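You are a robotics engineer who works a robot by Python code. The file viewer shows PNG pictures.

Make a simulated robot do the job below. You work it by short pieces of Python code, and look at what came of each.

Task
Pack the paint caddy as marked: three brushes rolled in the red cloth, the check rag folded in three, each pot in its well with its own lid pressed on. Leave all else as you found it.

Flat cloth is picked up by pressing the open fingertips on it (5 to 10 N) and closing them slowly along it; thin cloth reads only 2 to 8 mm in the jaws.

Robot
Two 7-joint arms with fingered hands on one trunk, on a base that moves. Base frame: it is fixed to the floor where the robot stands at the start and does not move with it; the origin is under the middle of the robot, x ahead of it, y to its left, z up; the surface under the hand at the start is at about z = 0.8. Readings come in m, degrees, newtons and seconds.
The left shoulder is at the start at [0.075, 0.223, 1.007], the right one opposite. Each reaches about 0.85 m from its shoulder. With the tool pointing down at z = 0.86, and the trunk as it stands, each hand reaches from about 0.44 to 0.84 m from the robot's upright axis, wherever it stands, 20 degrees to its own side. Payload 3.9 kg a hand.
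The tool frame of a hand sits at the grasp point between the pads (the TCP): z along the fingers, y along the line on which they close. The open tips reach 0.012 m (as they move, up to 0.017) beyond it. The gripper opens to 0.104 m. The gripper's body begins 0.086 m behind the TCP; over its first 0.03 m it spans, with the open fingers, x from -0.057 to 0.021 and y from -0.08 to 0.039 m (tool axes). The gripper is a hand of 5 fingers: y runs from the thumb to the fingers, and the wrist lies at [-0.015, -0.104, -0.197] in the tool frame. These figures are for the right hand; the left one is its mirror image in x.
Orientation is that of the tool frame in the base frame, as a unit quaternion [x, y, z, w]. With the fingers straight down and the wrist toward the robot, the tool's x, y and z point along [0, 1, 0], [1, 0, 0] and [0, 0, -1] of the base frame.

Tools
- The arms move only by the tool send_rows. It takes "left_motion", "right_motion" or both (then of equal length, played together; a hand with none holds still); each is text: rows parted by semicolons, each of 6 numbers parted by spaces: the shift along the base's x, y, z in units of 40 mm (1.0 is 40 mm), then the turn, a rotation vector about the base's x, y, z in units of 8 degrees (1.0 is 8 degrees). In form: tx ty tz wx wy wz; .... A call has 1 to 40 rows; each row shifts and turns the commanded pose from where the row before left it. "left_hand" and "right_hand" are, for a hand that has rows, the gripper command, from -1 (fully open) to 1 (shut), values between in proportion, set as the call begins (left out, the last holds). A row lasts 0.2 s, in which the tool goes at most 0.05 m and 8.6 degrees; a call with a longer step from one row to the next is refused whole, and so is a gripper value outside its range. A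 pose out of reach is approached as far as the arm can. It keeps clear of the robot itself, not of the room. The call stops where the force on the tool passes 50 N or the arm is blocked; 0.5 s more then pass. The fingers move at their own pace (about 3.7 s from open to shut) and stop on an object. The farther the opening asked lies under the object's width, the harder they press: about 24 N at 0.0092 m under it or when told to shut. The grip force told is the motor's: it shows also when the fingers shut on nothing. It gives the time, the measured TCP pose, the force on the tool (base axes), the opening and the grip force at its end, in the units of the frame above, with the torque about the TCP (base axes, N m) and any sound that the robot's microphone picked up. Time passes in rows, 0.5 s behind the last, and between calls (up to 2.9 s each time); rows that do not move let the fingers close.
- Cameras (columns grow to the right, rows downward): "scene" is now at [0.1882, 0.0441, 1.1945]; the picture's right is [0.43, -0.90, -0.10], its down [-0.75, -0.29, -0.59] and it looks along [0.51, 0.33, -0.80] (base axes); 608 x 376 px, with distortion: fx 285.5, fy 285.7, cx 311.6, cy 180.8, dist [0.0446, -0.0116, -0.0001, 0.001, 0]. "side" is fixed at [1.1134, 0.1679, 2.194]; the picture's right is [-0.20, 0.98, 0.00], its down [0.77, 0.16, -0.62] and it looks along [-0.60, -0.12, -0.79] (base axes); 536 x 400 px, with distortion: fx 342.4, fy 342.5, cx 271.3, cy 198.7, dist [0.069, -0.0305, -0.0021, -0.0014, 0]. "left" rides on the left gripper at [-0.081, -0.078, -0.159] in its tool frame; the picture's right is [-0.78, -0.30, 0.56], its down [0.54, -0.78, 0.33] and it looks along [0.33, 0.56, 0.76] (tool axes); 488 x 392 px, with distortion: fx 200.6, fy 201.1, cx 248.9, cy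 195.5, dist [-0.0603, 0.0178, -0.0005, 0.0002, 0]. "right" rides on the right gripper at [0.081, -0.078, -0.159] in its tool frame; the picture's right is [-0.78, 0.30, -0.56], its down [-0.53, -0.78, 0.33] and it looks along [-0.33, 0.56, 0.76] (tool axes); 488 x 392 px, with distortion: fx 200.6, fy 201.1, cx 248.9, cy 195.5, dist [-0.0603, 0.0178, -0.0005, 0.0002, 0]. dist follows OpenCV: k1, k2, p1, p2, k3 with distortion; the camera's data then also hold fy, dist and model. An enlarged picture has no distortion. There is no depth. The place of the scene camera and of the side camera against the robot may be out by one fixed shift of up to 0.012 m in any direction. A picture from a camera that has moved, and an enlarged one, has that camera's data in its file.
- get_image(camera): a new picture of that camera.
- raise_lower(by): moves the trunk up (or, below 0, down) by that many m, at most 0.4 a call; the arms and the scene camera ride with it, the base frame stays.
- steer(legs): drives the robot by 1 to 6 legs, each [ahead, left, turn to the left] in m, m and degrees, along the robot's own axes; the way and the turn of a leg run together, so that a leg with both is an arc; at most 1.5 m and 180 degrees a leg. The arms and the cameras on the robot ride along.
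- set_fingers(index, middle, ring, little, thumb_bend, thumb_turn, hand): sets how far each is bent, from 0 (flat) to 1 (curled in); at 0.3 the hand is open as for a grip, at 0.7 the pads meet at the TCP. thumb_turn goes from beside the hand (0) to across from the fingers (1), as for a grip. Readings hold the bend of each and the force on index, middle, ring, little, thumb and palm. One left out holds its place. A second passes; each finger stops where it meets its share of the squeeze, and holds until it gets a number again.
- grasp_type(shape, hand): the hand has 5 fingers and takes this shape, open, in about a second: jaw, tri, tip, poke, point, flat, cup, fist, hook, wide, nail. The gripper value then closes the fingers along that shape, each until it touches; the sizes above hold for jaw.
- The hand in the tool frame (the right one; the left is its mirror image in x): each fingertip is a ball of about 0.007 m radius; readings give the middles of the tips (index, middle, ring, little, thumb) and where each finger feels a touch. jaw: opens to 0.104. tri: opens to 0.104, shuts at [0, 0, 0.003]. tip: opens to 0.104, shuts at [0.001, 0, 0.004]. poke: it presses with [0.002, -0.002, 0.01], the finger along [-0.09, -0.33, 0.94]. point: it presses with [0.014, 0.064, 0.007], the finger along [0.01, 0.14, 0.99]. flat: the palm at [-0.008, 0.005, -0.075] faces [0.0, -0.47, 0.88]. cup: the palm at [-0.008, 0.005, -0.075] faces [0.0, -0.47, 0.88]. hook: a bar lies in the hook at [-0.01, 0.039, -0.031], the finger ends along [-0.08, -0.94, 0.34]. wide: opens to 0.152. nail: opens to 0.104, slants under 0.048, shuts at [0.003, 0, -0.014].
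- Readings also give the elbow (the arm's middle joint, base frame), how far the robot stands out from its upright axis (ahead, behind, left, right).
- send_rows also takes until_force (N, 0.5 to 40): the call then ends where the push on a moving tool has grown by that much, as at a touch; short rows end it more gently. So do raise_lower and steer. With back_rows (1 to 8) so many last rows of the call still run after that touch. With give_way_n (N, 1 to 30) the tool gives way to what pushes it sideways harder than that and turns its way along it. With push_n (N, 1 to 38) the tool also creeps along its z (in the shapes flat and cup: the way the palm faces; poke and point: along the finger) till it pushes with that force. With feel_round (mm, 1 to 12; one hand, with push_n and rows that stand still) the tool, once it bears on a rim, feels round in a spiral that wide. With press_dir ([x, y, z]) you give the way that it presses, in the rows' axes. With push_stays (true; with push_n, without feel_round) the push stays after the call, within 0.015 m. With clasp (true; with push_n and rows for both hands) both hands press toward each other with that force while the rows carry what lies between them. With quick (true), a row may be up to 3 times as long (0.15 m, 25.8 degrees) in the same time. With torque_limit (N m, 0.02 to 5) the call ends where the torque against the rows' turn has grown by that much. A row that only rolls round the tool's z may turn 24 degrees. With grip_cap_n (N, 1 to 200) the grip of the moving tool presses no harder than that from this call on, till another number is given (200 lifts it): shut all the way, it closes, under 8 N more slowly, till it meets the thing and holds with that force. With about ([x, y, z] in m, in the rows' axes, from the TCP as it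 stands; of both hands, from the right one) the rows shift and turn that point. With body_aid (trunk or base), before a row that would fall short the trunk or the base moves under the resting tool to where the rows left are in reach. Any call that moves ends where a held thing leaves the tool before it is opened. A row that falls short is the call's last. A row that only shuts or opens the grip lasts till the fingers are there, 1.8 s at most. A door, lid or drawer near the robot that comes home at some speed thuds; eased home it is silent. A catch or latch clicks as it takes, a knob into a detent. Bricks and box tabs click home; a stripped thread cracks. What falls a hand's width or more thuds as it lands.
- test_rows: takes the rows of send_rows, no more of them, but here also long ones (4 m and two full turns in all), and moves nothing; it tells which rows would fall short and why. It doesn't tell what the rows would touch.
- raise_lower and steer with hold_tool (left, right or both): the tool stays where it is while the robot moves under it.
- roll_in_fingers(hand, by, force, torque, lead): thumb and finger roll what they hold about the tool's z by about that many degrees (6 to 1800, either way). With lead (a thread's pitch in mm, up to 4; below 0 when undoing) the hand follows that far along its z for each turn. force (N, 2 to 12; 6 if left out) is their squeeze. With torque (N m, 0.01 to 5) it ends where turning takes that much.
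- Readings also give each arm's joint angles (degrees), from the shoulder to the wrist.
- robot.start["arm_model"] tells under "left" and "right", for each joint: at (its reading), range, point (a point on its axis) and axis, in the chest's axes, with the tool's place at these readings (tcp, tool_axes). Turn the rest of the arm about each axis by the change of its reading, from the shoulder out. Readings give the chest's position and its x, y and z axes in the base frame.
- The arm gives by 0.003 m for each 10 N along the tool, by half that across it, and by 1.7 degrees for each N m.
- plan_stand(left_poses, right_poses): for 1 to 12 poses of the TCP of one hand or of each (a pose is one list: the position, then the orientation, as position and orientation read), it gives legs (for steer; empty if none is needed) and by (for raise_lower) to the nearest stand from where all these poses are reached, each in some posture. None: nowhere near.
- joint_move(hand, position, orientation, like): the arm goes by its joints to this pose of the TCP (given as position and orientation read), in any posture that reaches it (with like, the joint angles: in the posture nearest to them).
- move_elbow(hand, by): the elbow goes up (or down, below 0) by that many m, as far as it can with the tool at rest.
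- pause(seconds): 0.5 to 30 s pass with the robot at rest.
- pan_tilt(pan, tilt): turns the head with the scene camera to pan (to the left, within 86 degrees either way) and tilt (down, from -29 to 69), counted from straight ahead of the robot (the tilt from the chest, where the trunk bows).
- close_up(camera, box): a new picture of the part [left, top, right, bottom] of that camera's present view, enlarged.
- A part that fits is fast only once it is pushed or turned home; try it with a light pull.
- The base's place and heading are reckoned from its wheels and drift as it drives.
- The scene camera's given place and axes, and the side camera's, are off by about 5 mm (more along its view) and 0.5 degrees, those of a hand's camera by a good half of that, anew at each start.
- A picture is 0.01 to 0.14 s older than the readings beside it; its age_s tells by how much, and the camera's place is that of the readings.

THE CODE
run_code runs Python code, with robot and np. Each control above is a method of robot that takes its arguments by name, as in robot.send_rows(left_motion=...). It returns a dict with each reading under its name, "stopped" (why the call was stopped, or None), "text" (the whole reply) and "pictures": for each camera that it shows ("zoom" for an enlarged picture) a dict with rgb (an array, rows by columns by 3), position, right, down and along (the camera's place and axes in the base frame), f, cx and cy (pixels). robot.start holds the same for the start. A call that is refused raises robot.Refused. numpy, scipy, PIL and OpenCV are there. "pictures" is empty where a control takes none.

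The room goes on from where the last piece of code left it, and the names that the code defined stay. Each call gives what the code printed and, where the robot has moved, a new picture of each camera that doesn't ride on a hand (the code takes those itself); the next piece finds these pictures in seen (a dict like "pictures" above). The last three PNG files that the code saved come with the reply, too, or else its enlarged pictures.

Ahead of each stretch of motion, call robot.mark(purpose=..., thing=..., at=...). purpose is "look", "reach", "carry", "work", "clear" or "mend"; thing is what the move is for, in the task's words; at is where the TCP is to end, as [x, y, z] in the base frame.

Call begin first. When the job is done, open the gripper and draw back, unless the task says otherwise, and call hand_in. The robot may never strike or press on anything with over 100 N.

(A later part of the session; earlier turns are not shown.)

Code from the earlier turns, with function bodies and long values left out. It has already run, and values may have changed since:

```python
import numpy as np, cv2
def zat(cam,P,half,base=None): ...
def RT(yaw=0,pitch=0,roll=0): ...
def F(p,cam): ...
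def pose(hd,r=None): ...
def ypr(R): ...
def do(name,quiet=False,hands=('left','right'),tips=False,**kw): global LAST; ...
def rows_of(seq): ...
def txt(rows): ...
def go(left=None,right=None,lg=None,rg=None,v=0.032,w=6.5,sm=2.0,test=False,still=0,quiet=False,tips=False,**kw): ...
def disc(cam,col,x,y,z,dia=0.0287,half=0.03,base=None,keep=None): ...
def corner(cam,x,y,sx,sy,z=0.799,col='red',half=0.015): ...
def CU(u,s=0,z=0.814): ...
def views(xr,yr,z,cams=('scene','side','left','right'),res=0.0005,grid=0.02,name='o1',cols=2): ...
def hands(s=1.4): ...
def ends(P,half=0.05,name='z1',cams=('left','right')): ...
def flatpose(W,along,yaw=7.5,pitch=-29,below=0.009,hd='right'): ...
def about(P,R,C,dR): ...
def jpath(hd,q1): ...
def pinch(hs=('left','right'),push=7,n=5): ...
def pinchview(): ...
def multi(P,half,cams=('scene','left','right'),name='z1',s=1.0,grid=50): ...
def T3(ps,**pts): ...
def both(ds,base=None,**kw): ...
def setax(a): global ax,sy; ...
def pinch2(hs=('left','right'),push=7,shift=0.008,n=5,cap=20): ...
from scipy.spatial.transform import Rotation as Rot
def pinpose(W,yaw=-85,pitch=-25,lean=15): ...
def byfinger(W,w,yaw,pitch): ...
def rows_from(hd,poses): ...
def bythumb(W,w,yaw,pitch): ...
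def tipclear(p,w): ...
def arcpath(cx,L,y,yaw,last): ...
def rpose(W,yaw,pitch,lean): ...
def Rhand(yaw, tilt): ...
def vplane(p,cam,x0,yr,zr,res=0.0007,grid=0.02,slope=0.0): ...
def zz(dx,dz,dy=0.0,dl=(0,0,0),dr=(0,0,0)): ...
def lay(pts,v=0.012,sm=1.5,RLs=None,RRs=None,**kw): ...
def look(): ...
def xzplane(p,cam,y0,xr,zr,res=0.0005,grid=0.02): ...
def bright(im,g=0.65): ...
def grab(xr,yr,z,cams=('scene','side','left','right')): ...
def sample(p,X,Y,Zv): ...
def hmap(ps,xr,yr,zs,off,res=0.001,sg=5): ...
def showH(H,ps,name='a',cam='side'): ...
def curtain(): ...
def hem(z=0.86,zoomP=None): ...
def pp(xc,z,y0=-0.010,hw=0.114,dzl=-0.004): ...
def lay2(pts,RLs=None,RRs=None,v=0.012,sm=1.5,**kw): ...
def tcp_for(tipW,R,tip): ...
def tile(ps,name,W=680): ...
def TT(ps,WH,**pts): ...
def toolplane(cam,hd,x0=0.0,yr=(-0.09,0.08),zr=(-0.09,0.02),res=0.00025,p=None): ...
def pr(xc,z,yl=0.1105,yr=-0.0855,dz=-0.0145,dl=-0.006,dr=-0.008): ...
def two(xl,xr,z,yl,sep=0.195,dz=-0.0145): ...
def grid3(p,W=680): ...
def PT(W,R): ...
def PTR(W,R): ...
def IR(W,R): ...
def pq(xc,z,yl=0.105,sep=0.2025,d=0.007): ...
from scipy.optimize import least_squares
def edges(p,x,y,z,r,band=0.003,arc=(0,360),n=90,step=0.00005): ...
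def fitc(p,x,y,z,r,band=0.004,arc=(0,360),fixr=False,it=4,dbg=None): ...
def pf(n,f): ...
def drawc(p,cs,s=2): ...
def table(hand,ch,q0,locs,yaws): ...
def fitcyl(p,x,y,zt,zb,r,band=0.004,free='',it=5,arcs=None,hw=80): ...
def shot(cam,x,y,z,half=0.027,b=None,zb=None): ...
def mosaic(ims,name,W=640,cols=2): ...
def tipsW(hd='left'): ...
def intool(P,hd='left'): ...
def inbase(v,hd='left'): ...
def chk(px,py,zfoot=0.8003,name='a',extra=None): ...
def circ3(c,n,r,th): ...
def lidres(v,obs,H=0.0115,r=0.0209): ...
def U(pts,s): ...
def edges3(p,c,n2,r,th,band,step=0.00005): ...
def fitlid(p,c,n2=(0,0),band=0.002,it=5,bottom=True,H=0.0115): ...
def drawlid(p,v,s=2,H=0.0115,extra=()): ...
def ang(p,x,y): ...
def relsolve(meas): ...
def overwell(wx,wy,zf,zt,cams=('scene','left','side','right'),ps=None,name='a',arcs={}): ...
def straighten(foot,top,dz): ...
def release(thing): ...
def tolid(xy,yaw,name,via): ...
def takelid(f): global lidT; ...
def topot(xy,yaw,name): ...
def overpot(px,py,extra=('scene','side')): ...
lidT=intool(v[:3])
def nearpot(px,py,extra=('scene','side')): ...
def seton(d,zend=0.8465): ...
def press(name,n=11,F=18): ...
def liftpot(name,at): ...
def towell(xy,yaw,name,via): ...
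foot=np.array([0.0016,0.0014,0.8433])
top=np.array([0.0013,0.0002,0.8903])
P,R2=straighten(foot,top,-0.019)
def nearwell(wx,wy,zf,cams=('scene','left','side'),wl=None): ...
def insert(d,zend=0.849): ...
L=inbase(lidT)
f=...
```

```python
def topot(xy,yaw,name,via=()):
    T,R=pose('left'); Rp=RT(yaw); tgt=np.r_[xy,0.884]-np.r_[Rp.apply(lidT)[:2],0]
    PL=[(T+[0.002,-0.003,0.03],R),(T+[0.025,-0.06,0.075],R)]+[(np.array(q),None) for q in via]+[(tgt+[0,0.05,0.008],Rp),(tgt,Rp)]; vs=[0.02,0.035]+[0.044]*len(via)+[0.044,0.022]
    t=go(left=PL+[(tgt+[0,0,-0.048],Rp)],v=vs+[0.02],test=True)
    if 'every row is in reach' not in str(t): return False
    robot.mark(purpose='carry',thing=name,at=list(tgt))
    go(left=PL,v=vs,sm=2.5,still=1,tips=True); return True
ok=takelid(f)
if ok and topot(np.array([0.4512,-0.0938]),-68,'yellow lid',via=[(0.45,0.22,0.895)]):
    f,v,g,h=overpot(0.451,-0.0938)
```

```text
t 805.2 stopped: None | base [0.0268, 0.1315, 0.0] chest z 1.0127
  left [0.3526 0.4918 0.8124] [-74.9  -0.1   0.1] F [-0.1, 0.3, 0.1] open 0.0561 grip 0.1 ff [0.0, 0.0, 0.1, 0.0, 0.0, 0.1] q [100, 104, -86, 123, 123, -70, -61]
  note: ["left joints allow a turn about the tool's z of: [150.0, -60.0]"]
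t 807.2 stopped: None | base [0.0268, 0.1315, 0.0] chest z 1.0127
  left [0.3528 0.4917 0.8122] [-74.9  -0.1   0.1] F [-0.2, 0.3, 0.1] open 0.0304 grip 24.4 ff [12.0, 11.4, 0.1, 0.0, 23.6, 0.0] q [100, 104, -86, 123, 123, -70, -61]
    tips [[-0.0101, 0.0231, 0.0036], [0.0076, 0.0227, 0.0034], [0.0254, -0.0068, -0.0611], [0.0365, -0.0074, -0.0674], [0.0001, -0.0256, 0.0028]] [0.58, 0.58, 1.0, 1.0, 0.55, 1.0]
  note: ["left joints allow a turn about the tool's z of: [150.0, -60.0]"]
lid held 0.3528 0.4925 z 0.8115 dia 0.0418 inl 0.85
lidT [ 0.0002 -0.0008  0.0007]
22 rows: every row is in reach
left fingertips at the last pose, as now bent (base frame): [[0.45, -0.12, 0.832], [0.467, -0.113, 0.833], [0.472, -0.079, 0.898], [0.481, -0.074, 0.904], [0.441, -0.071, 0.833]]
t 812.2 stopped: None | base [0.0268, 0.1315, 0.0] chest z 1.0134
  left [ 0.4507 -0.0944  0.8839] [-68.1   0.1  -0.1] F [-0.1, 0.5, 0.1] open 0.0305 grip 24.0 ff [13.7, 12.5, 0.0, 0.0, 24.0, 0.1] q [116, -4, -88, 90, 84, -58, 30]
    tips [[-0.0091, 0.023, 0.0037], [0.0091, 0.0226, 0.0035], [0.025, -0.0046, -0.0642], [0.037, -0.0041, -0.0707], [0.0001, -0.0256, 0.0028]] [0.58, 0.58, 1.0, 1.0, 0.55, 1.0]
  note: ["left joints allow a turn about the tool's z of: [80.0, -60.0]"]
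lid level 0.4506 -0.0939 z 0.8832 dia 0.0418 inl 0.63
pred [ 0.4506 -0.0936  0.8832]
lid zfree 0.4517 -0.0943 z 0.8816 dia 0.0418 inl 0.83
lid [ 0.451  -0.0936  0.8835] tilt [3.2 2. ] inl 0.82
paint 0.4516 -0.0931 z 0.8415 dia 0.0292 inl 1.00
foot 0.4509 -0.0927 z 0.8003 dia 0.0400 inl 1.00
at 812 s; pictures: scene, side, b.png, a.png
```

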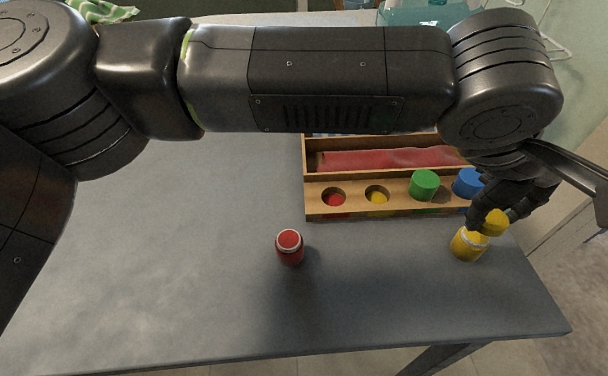

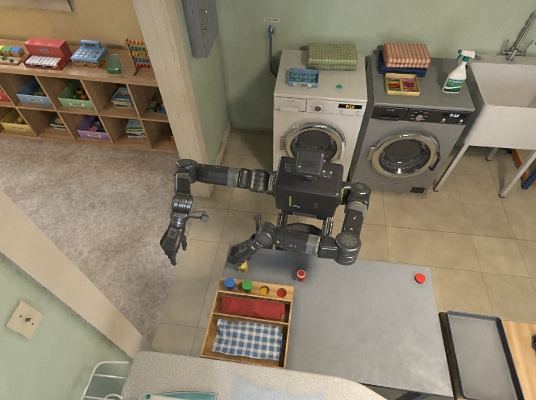

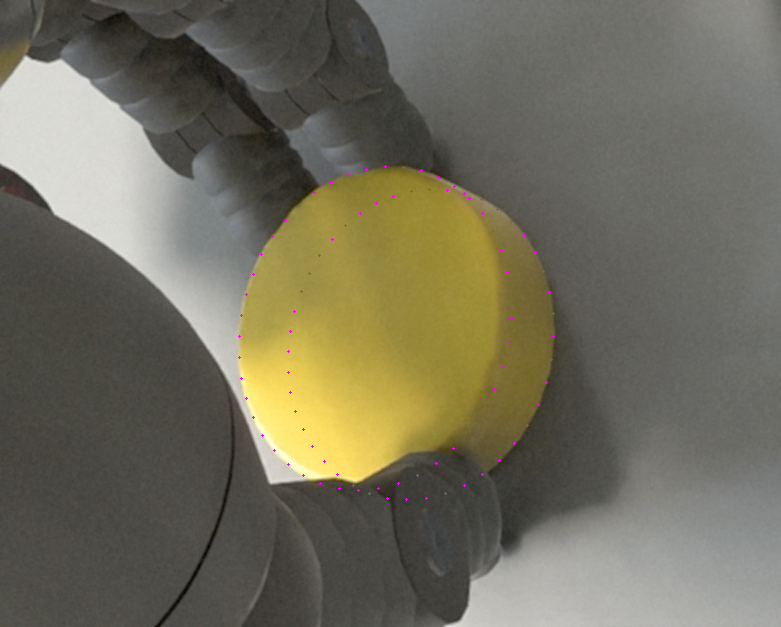

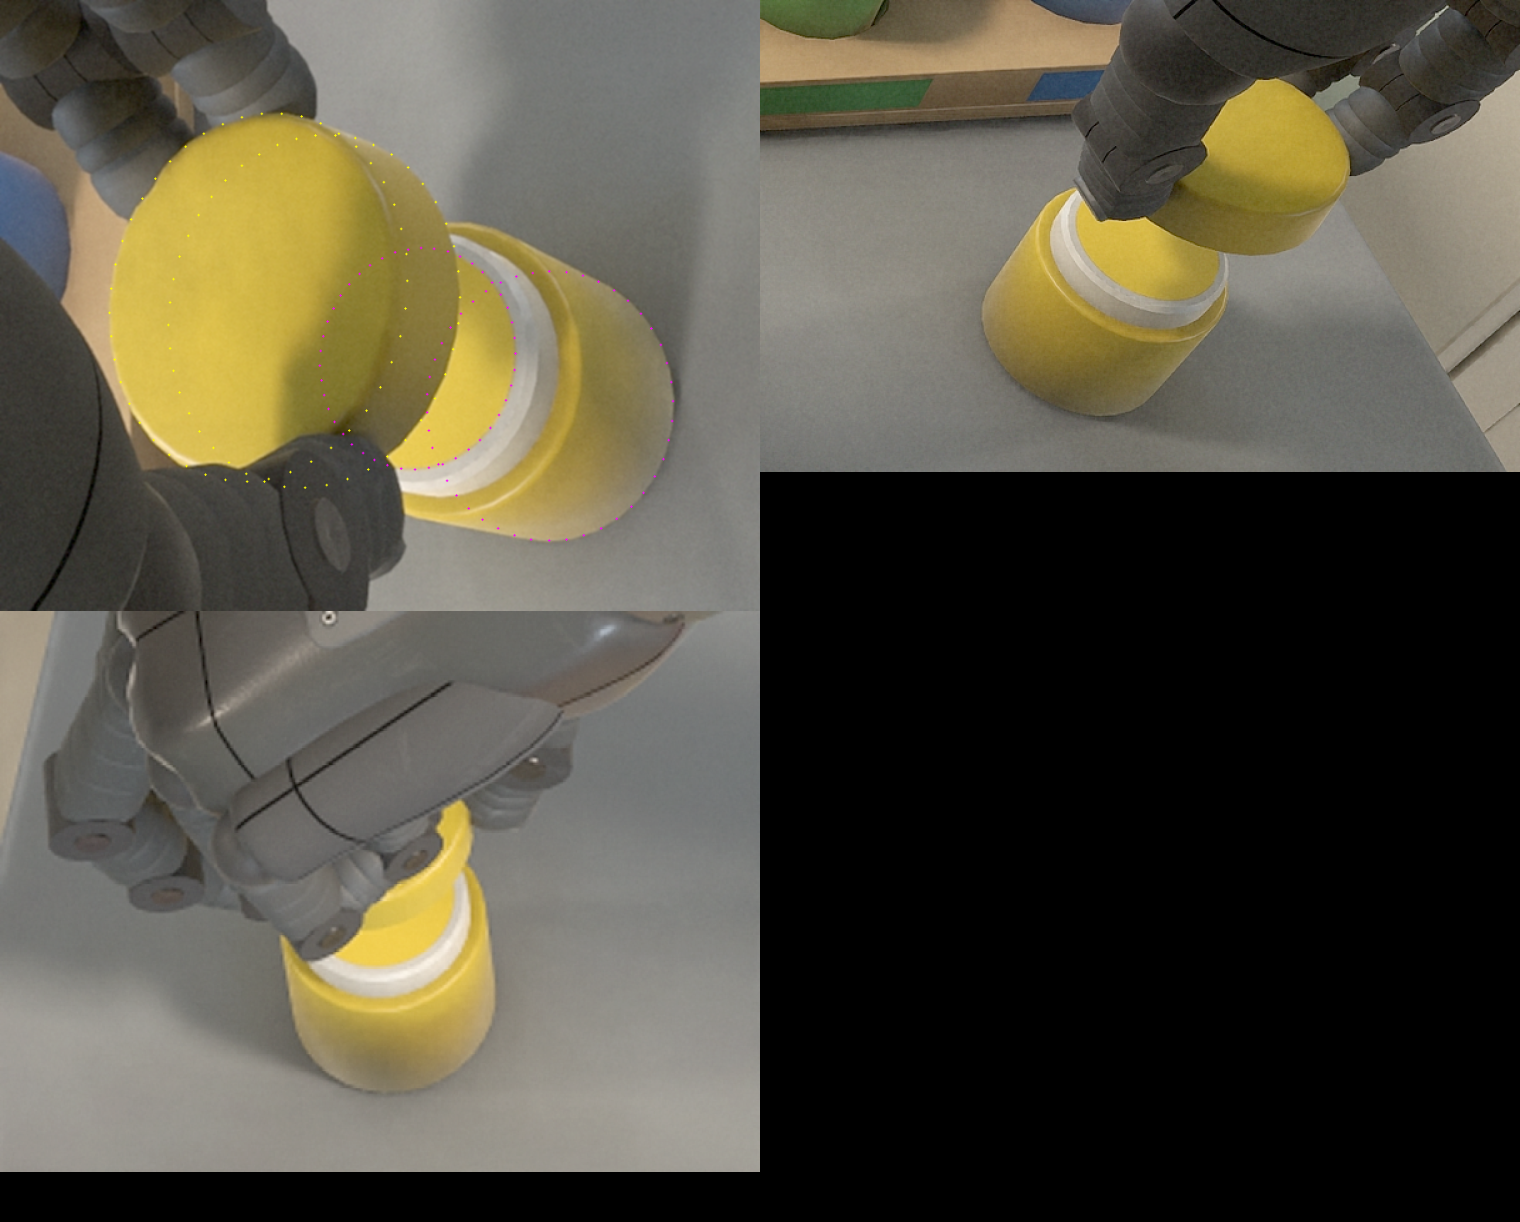

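```python
def joint(v0,px,py,gl,arcs_s=((-95,-10,'t'),(-170,-60,'b')),band=0.0015,H=0.0115,paint=True):
    L=inbase(lidT); pL=shot('left',L[0],L[1],L[2]-0.005,0.022); pS=F(zat('scene',[[px,py,L[2]],[px,py,0.80]],0.024),'scene')
    a=ang(pS,px,py); gs=fitc(pS,px-0.0025,py-0.001,0.8003,0.02,0.003,arc=(a-80,a+80),fixr=True); pf('scene foot',gs)
    o_=(gs['x']-gl['x'],gs['y']-gl['y']); print('scene offset',np.round(o_,4)); v=np.array(v0,float)
    for k in range(5):
        o=np.array(pL['position']); a=np.arctan2(v[1]-o[1],v[0]-o[0]); bd=max(0.0007,band*0.7**k); n=np.array([v[3],v[4],1]); n/=np.linalg.norm(n)
        ob=[(pL,'t',edges3(pL,v[:3],v[3:],0.0209,a+np.radians(np.linspace(-88,88,60)),bd),(0,0)),(pL,'b',edges3(pL,v[:3]-n*H,v[3:],0.0209,a+np.pi+np.radians(np.linspace(-85,85,60)),bd),(0,0))]
        for lo,hi,w in arcs_s: ob.append((pS,w,edges3(pS,v[:3]+np.r_[o_,0]-n*H*(w=='b'),v[3:],0.0209,np.radians(np.linspace(lo,hi,50)),bd),o_))
        v=least_squares(lambda w:lidres(w,ob,H),v,loss='cauchy',f_scale=0.00015,x_scale=[.001,.001,.001,.05,.05]).x
    print('joint',v[:3].round(4),'tilt',np.degrees(np.arctan(v[3:])).round(1),[round(float((np.abs(lidres(v,[b],H))<0.00025).mean()),2) for b in ob])
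    mosaic([drawlid(pL,v,1.8),drawlid(pS,v+np.r_[o_,0,0,0],1.8)],'a',W=800); return v
vj=joint(v,0.451,-0.093,h,arcs_s=((-115,-10,'t'),(-215,-125,'b')))
vj2=joint(np.r_[0.4517,-0.0943,0.8816,0,0],0.451,-0.093,h,arcs_s=((-115,-10,'t'),(-215,-125,'b')))
```

```text
scene foot 0.4478 -0.0929 z 0.8003 dia 0.0400 inl 0.89
scene offset [-0.0032 -0.0002]
joint [ 0.4512 -0.0935  0.8832] tilt [3.1 2.6] [0.91, 0.88, 0.77, 0.92]
scene foot 0.4478 -0.0929 z 0.8003 dia 0.0400 inl 0.89
scene offset [-0.0032 -0.0002]
joint [ 0.4512 -0.0935  0.8832] tilt [3.1 2.5] [0.85, 0.89, 0.88, 0.94]
at 812 s; pictures: a.png
```

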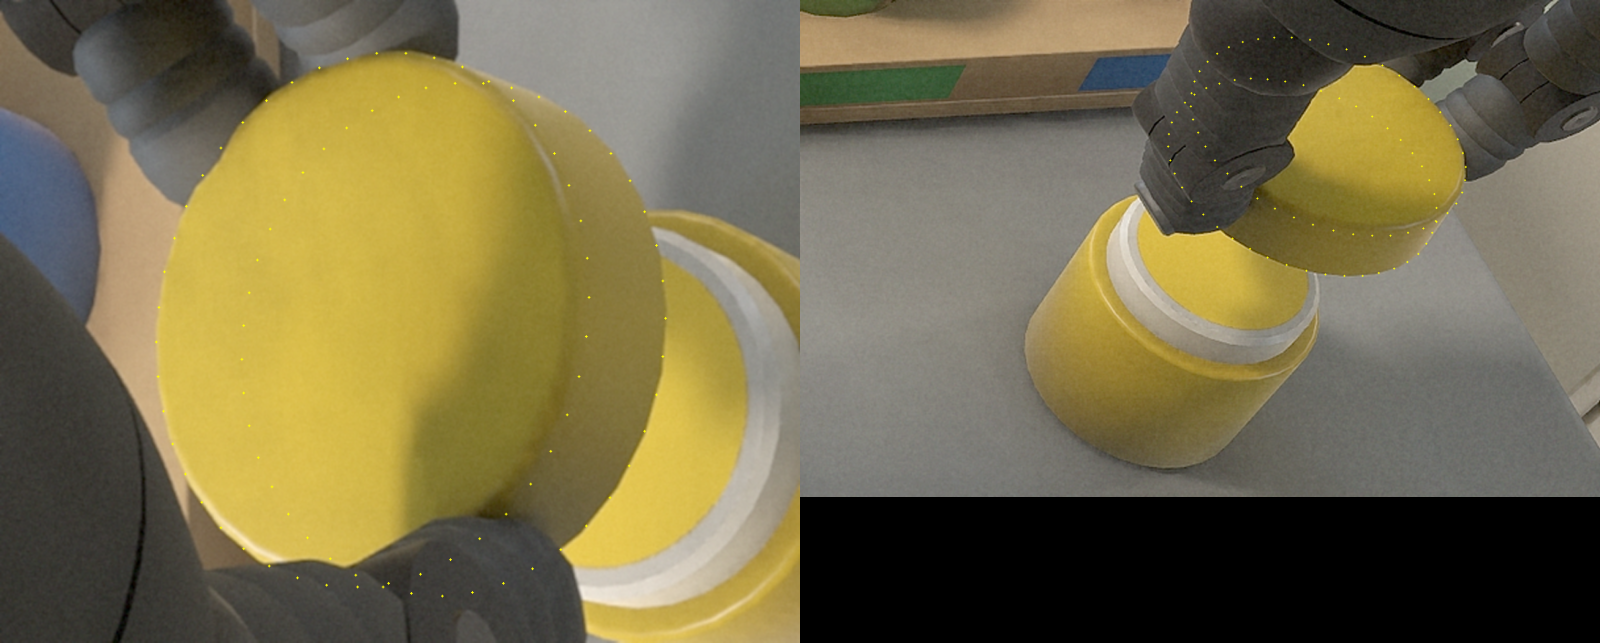

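```python
def levelto(v,xy,z):
    global lidT
    lidT=intool(v[:3]); T,R=pose('left'); n=np.array([v[3],v[4],1]); n/=np.linalg.norm(n); Rn=Rot.from_rotvec(np.cross(n,[0,0,1]))*R
    return np.r_[xy,z]-Rn.apply(lidT),Rn
P,Rn=levelto(vj,[0.4512,-0.0929],0.858); print(P,ypr(Rn))
robot.mark(purpose='carry',thing='yellow lid',at=[P[0],P[1],0.849])
r=go(left=[(P+[0,0,0.012],Rn),(P,Rn)],v=0.006,w=2,sm=1.5,still=1,tips=True)
f2,v2,h2=nearpot(h['x'],h['y'])
vj=joint(v2,0.451,-0.093,h2,arcs_s=((-115,-10,'t'),(-215,-125,'b')),band=0.001)
```

```text
[ 0.45068114 -0.09379596  0.8586672 ] [-68.    1.4   3.8]
t 813.9 stopped: None | base [0.0268, 0.1315, 0.0] chest z 1.0134
  left [ 0.4511 -0.0934  0.8587] [-68.1   1.5   3.6] F [-0.4, 0.3, 0.2] open 0.0305 grip 23.9 ff [13.7, 12.4, 0.1, 0.1, 23.9, 0.0] q [115, -5, -92, 90, 80, -58, 33]
    tips [[-0.0091, 0.023, 0.0037], [0.0091, 0.0226, 0.0035], [0.025, -0.0046, -0.0642], [0.037, -0.0041, -0.0707], [0.0001, -0.0256, 0.0028]] [0.58, 0.58, 1.0, 1.0, 0.55, 1.0]
  note: ["left joints allow a turn about the tool's z of: [80.0, -50.0]"]
lid level 0.4515 -0.0925 z 0.8580 dia 0.0418 inl 0.81
pred [ 0.4516 -0.0925  0.858 ]
lid [ 0.4512 -0.0926  0.8586] tilt [ 0.2 -0.8] inl 0.76
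foot 0.4511 -0.0931 z 0.8003 dia 0.0400 inl 1.00
scene foot 0.4479 -0.0930 z 0.8003 dia 0.0400 inl 0.89
scene offset [-0.0032  0.0001]
joint [ 0.4513 -0.0925  0.8585] tilt [ 0.3 -0.1] [0.86, 0.89, 0.8, 0.9]
at 814 s; pictures: scene, side, a.png
```

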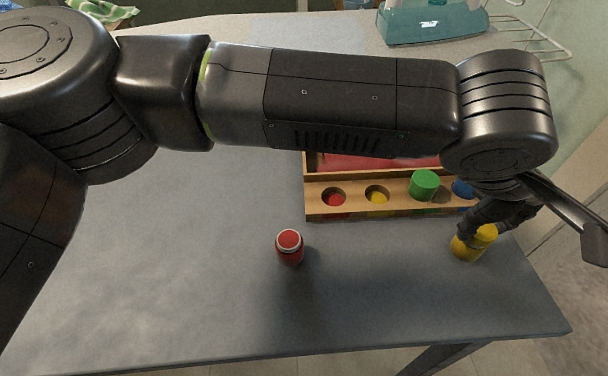

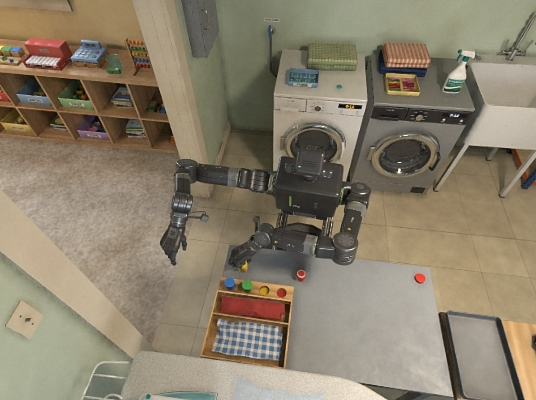

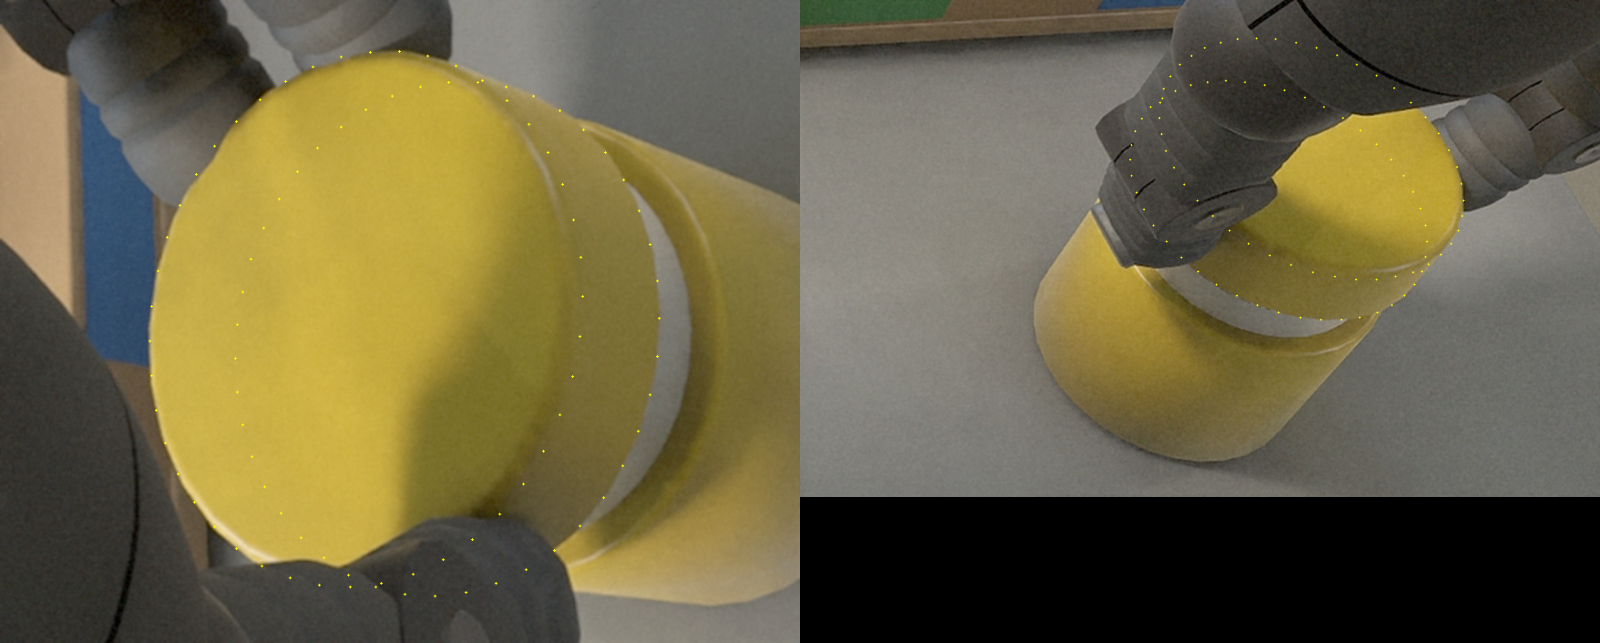

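```python
r=seton([0.0002,-0.0007])
snapped=False
if pose('left')[0][2]<0.8502:
    snapped=press('yellow lid'); print('snapped',snapped)
    if snapped: r=liftpot('yellow pot',[0.54,0.023,0.852])
L=inbase(lidT); mosaic([bright(shot('left',L[0],L[1],L[2],0.035,zb=0.80)['rgb']),bright(zat('scene',[[0.449,-0.093,0.80],[0.449,-0.093,0.88]],0.035)['rgb'])],'a',W=760)
```

```text
t 816.5 stopped: stopped in row 9 (left hand): the force on the tool changed by as much as was asked; the commanded pose now lies on the row's line, as far along as the tool got | base [0.0268, 0.1315, 0.0] chest z 1.0134
  left [ 0.4511 -0.0943  0.8488] [-68.1   1.5   3.6] F [-0.3, 0.3, 1.6] open 0.0307 grip 24.4 ff [13.6, 12.6, 0.1, 0.0, 24.2, 0.0] q [114, -5, -92, 91, 79, -57, 33]
    tips [[-0.0091, 0.023, 0.0037], [0.0091, 0.0226, 0.0035], [0.025, -0.0046, -0.0642], [0.037, -0.0041, -0.0707], [0.0001, -0.0256, 0.0028]] [0.58, 0.58, 1.0, 1.0, 0.55, 1.0]
  note: ["left joints allow a turn about the tool's z of: [80.0, -60.0]", "stopped in row 9 (left hand): the force on the tool changed by as much as was asked; the commanded pose now lies on the row's line, as far along as the tool got"]
t 819.0 stopped: None | base [0.0268, 0.1315, 0.0] chest z 1.0136
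  left [ 0.4511 -0.0952  0.8451] [-68.    1.1   3.6] F [-1.8, 0.6, 14.6] open 0.0314 grip 23.7 ff [14.0, 12.3, 0.1, 0.0, 25.0, 0.0] q [113, -5, -93, 91, 78, -57, 33]
    tips [[-0.0089, 0.0234, 0.0044], [0.0092, 0.0228, 0.0032], [0.025, -0.0046, -0.0642], [0.037, -0.0041, -0.0707], [0.0013, -0.026, 0.0034]] [0.59, 0.59, 1.0, 1.0, 0.57, 1.0]
  note: ["left joints allow a turn about the tool's z of: [80.0, -60.0]"]
snapped False
at 819 s; pictures: scene, side, a.png
```

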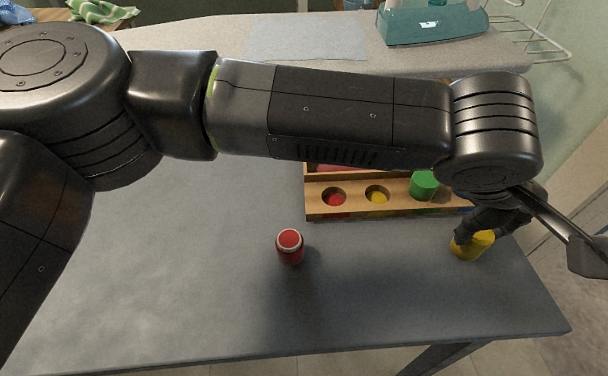

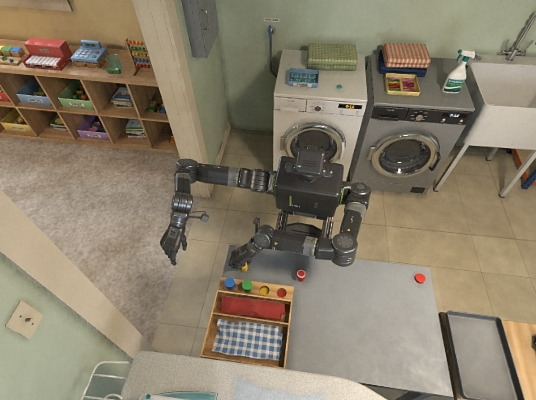

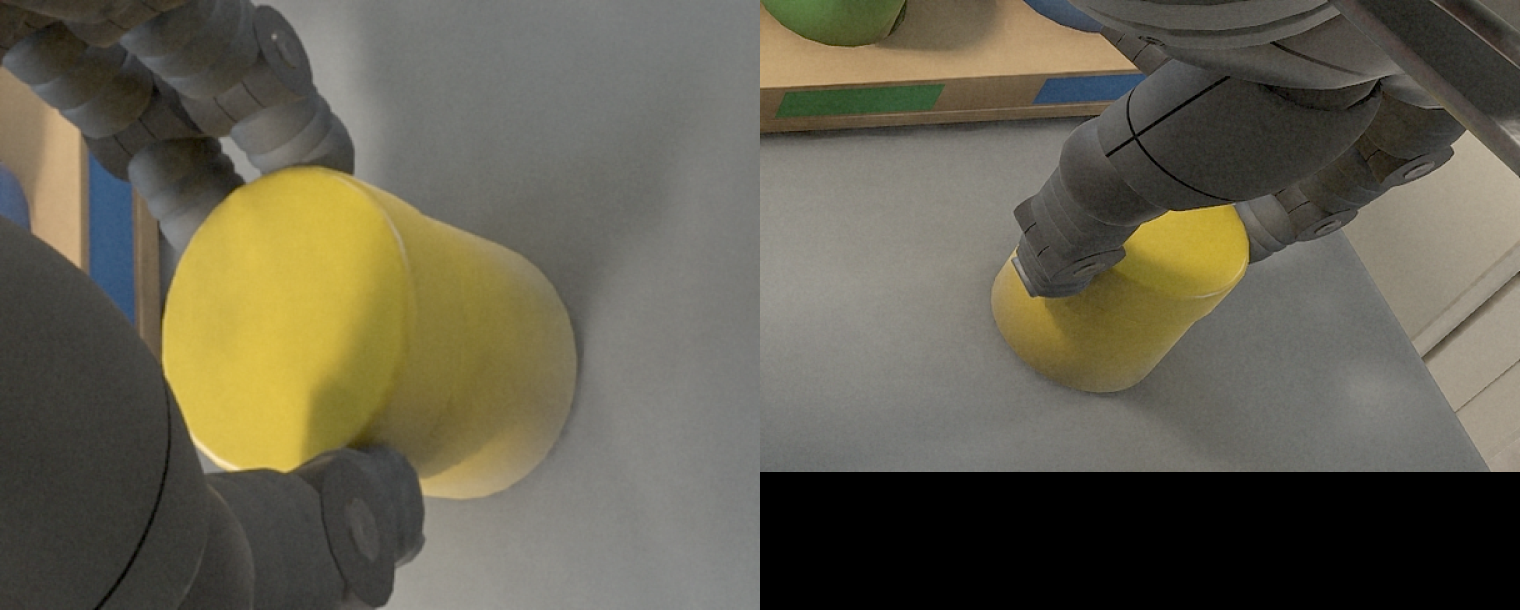

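```python
snapped=press('yellow lid',n=6,F=11); print('snapped',snapped)
if snapped: r=liftpot('yellow pot',[0.54,0.023,0.852])
L=inbase(lidT); mosaic([bright(shot('left',L[0],L[1],L[2],0.035,zb=0.80)['rgb']),bright(zat('scene',[[0.449,-0.093,0.80],[0.449,-0.093,0.88]],0.035)['rgb'])],'a',W=760)
```

```text
t 820.6 stopped: None | base [0.0268, 0.1315, 0.0] chest z 1.0134
  left [ 0.4508 -0.0954  0.8418] [-68.1   0.8   3.7] F [-1.7, 2.0, 20.0] open 0.0316 grip 24.0 ff [13.4, 12.1, 0.1, 0.0, 25.9, 0.0] q [111, -5, -91, 91, 76, -58, 33]
    tips [[-0.0103, 0.0207, 0.0037], [0.01, 0.0213, 0.0018], [0.025, -0.0046, -0.0642], [0.037, -0.0041, -0.0707], [0.0013, -0.026, 0.0034]] [0.6, 0.6, 1.0, 1.0, 0.58, 1.0]
  note: ["left joints allow a turn about the tool's z of: [80.0, -60.0]", 'heard: snap']
snapped True
t 822.2 stopped: None | base [0.0269, 0.1315, 0.0] chest z 1.0132
  left [ 0.4507 -0.0939  0.8768] [-68.1   1.5   3.6] F [-0.1, 0.5, -0.8] open 0.0309 grip 24.1 ff [12.6, 11.4, 0.0, 0.0, 22.5, 0.0] q [114, -5, -87, 90, 80, -62, 31]
    tips [[-0.0102, 0.0221, 0.0035], [0.0096, 0.0211, 0.002], [0.025, -0.0046, -0.0642], [0.037, -0.0041, -0.0707], [0.0013, -0.026, 0.0034]] [0.59, 0.59, 1.0, 1.0, 0.58, 1.0]
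  note: ["left joints allow a turn about the tool's z of: [70.0, -60.0]"]
at 822 s; pictures: scene, side, a.png
```

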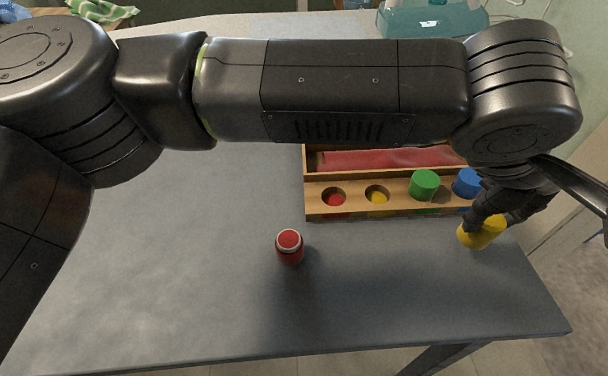

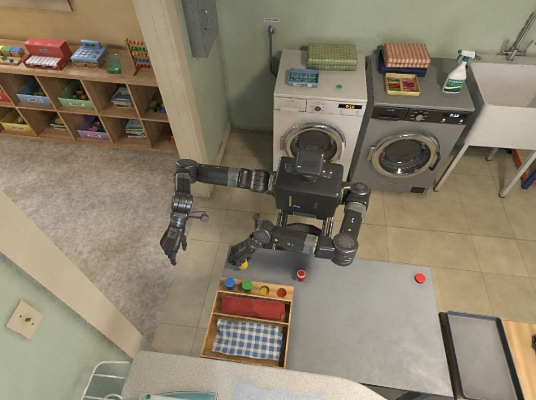

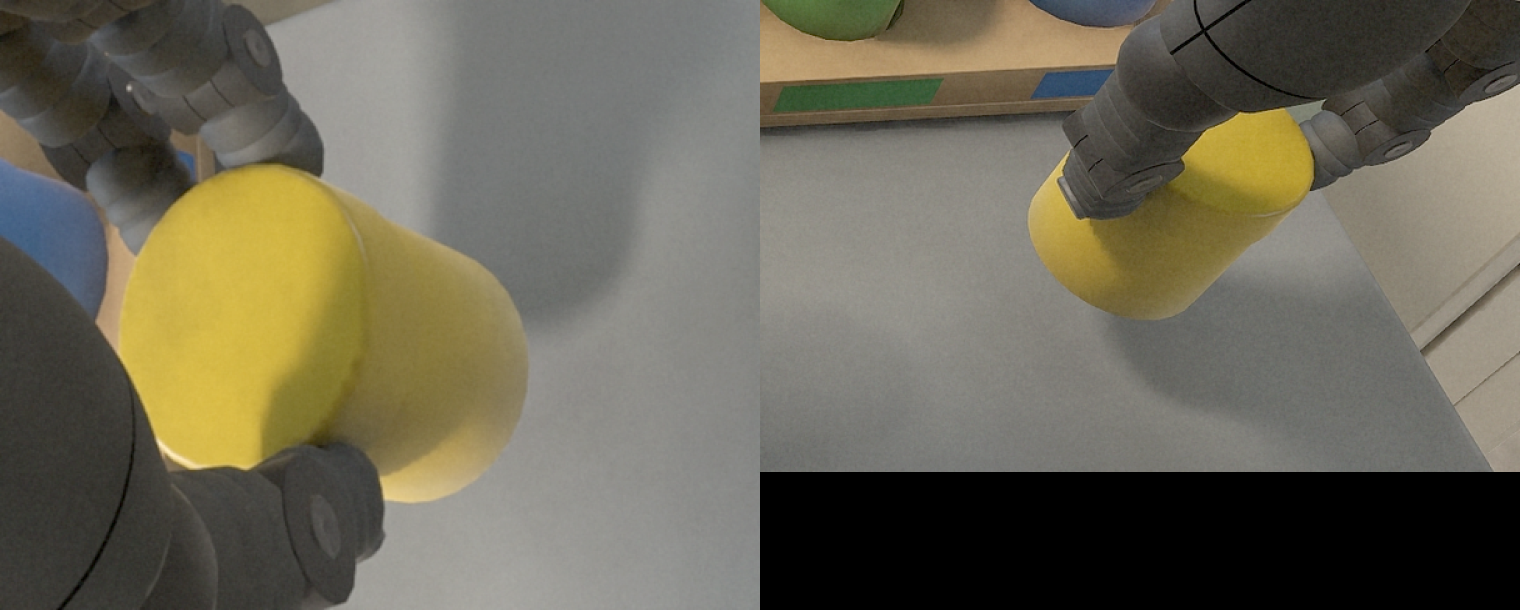

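```python
if towell(np.array([0.5395,0.0228]),-50,'yellow pot',[(0.475,-0.015,0.902)]):
    foot,top=overwell(0.5384,0.023,0.8462,0.893,cams=('scene','left','side'))
```

```text
11 rows: every row is in reach
left fingertips at the last pose, as now bent (base frame): [[0.547, -0.002, 0.844], [0.562, 0.011, 0.846], [0.553, 0.037, 0.916], [0.562, 0.045, 0.922], [0.524, 0.042, 0.847]]
t 824.5 stopped: None | base [0.0268, 0.1315, 0.0] chest z 1.0138
  left [0.5398 0.0217 0.8896] [-49.8   1.7   3.8] F [-0.2, 0.1, -0.4] open 0.0308 grip 23.6 ff [12.5, 13.0, 0.0, 0.0, 22.9, 0.1] q [114, 11, -88, 94, 78, -66, 37]
    tips [[-0.0102, 0.0221, 0.0035], [0.0097, 0.0216, 0.0027], [0.025, -0.0046, -0.0642], [0.037, -0.0041, -0.0707], [0.0013, -0.026, 0.0034]] [0.59, 0.59, 1.0, 1.0, 0.58, 1.0]
  note: ["left joints allow a turn about the tool's z of: [110.0, -100.0]"]
scene well 0.5383 0.0231 (0.99) foot -0.0010 +0.0020 (0.99) top -0.0009 +0.0007 (0.74)
left well 0.5409 0.0233 (0.99) foot -0.0007 +0.0017 (0.98) top -0.0007 +0.0000 (0.81)
side well 0.5414 0.0195 (1.00) foot +0.0010 +0.0019 (0.93) 
foot [3.000e-04 1.600e-03 8.447e-01] [-0.      0.0001  0.0001 -0.0001 -0.     -0.0001]
top [5.000e-04 1.000e-04 8.915e-01] [-0.0001 -0.0001  0.0001  0.0001]
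at 824 s; pictures: scene, side, a.png
```

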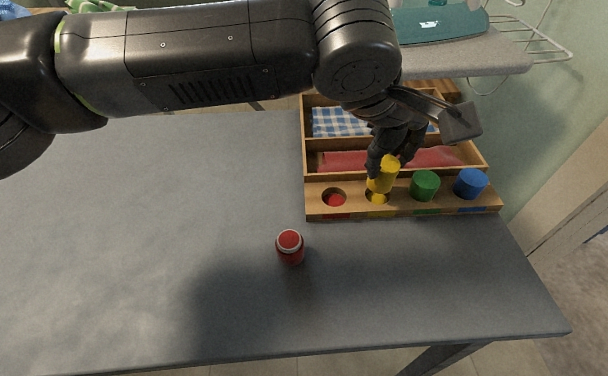

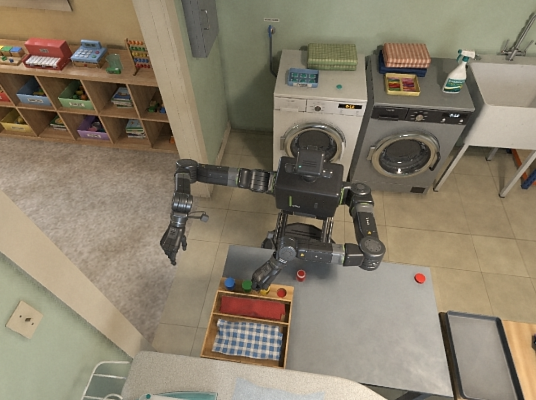

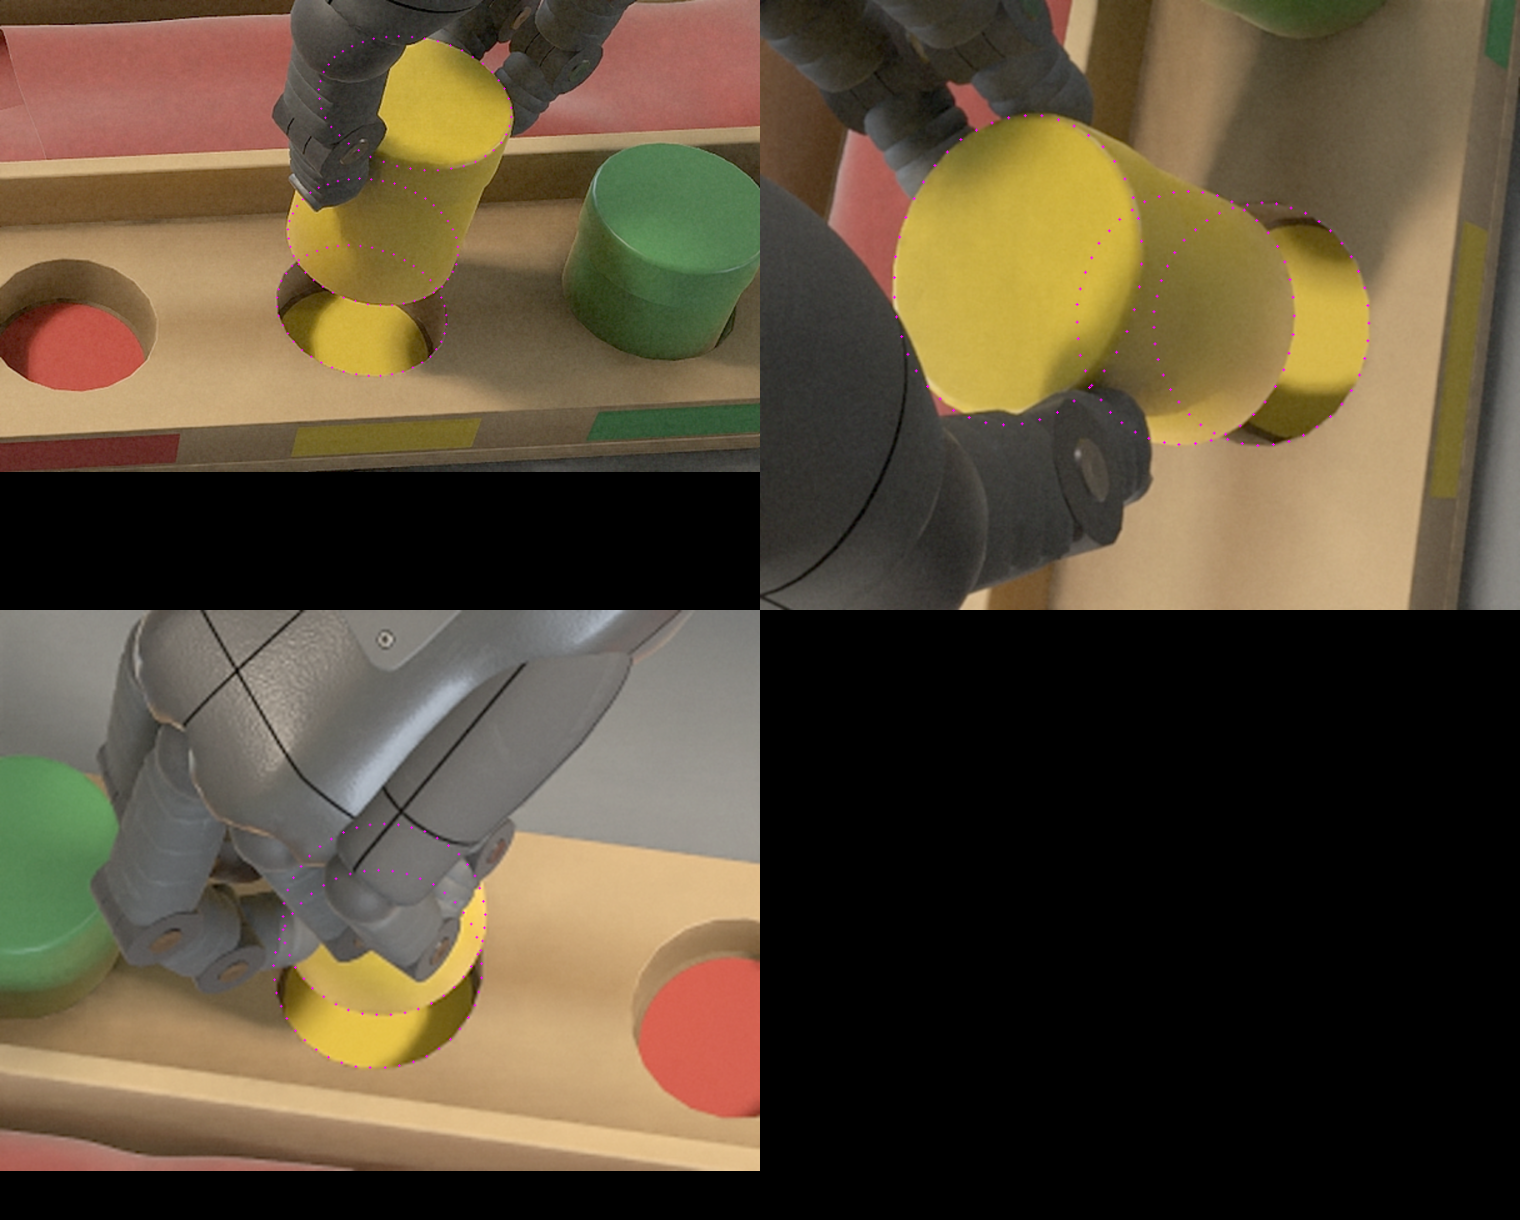

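```python
dzf=foot[2]-pose('left')[0][2]
P,R2=straighten(foot,top,-0.021); print(P,ypr(R2))
r=go(left=[(P,R2)],v=0.006,w=1.5,sm=1.5,still=1)
nearwell(0.5384,0.023,pose('left')[0][2]+dzf,wl={'scene':(0.5383,0.0231),'left':(0.5409,0.0233),'side':(0.5414,0.0195)})
```

```text
[0.53927502 0.02157783 0.8686    ] [-49.8   0.1   2.8]
t 826.0 stopped: None | base [0.0268, 0.1315, 0.0] chest z 1.0138
  left [0.5399 0.0219 0.8685] [-50.   -0.3   2.9] F [-0.2, 0.4, -0.6] open 0.0308 grip 24.0 ff [12.9, 12.4, 0.0, 0.0, 22.8, 0.0] q [112, 13, -89, 97, 74, -64, 39]
  note: ["left joints allow a turn about the tool's z of: [110.0, -110.0]"]
scene well 0.5382 0.0231 (1.00) foot +0.0004 +0.0005 (0.99)
left well 0.5406 0.0229 (1.00) foot +0.0004 +0.0005 (1.00)
side well 0.5417 0.0195 (0.98) foot +0.0006 +0.0006 (0.96)
at 826 s; pictures: scene, side, a.png
```

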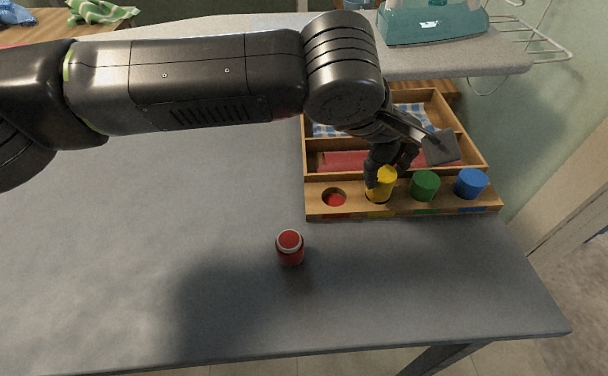

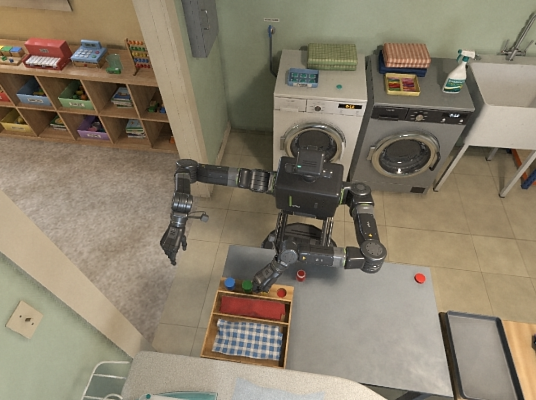

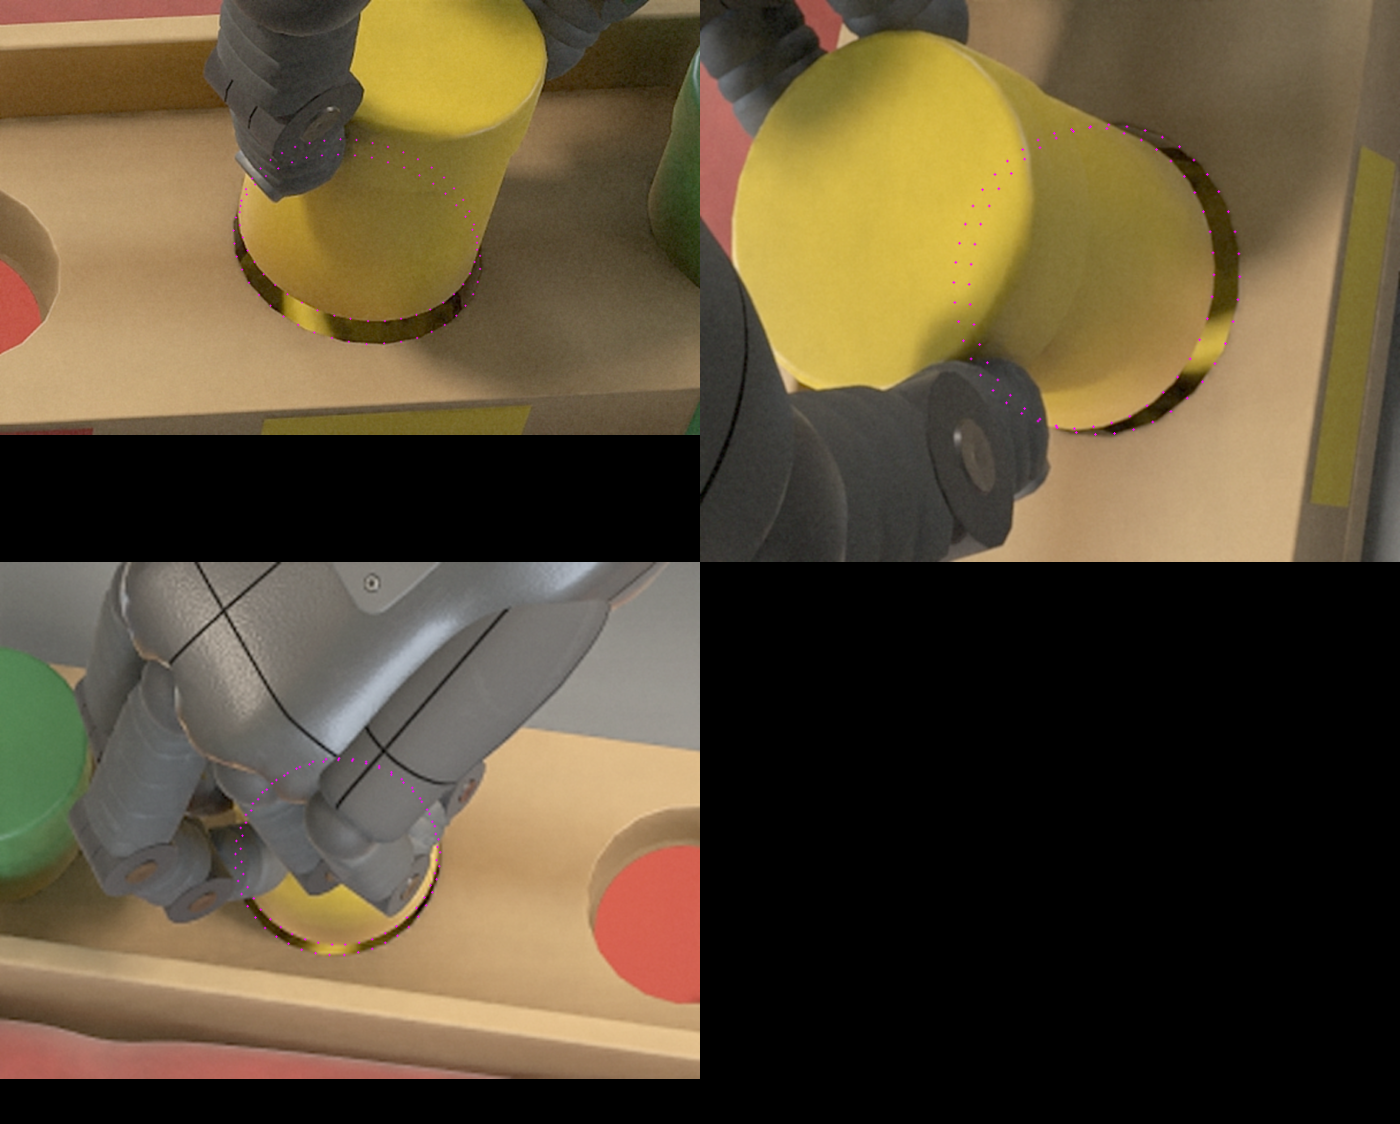

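```python
r=insert([-0.0005,-0.0005],zend=0.847)
L=inbase(lidT); mosaic([bright(zat(c,[[L[0],L[1],L[2]],[L[0],L[1],0.81]],0.035)['rgb']) for c in('scene','left')],'b',W=700)
if pose('left')[0][2]<0.8512:
    r=release('yellow pot')
    if r['left_opening']>0.05:
        f=tolid(np.array([0.344,0.6618]),-55,'red lid',[(np.array([0.40,0.52,0.90]),RT(-58))])
```

```text
t 828.4 stopped: None | base [0.0268, 0.1315, 0.0] chest z 1.0142
  left [0.539  0.0211 0.8496] [-50.   -0.3   2.9] F [0.1, 0.5, 1.7] open 0.0307 grip 24.1 ff [12.3, 13.6, 0.0, 0.1, 23.0, 0.0] q [110, 13, -91, 98, 71, -62, 40]
    tips [[-0.0102, 0.0221, 0.0035], [0.0097, 0.0216, 0.0027], [0.025, -0.0046, -0.0642], [0.037, -0.0041, -0.0707], [-0.0008, -0.0257, 0.0034]] [0.59, 0.59, 1.0, 1.0, 0.55, 1.0]
  note: ["left joints allow a turn about the tool's z of: [120.0, -110.0]"]
t 830.6 stopped: None | base [0.0268, 0.1315, 0.0] chest z 1.0141
  left [0.539  0.0214 0.8484] [-50.   -0.3   2.9] F [-1.0, 0.7, 0.8] open 0.0554 grip 0.1 ff [0.1, 1.2, 0.0, 0.0, 0.0, 0.1] q [110, 13, -91, 98, 71, -62, 40]
    tips [[-0.009, 0.0346, 0.0039], [0.0077, 0.0358, 0.0031], [0.0249, -0.0071, -0.0555], [0.0361, -0.0093, -0.0617], [-0.0002, -0.0365, 0.0031]] [0.48, 0.49, 0.95, 0.97, 0.49, 1.0]
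  note: ["left joints allow a turn about the tool's z of: [120.0, -110.0]"]
25 rows: every row is in reach
left fingertips at the last pose, as now bent (base frame): [[0.357, 0.628, 0.808], [0.371, 0.637, 0.807], [0.36, 0.681, 0.867], [0.368, 0.689, 0.873], [0.323, 0.691, 0.809]]
t 835.9 stopped: None | base [0.0268, 0.1315, 0.0] chest z 1.0145
  left [0.3428 0.6634 0.8235] [-55.   -0.1  -0.1] F [-0.3, 0.4, 0.2] open 0.0557 grip 0.0 ff [0.1, 0.0, 0.1, 0.1, 0.0, 0.0] q [110, 111, -91, 97, 123, -82, -70]
  note: ["left joints allow a turn about the tool's z of: [60.0, -160.0]"]
red lid 0.3436 0.6621 z 0.8115 dia 0.0418 inl 0.87
at 836 s; pictures: scene, side, b.png, a.png
```

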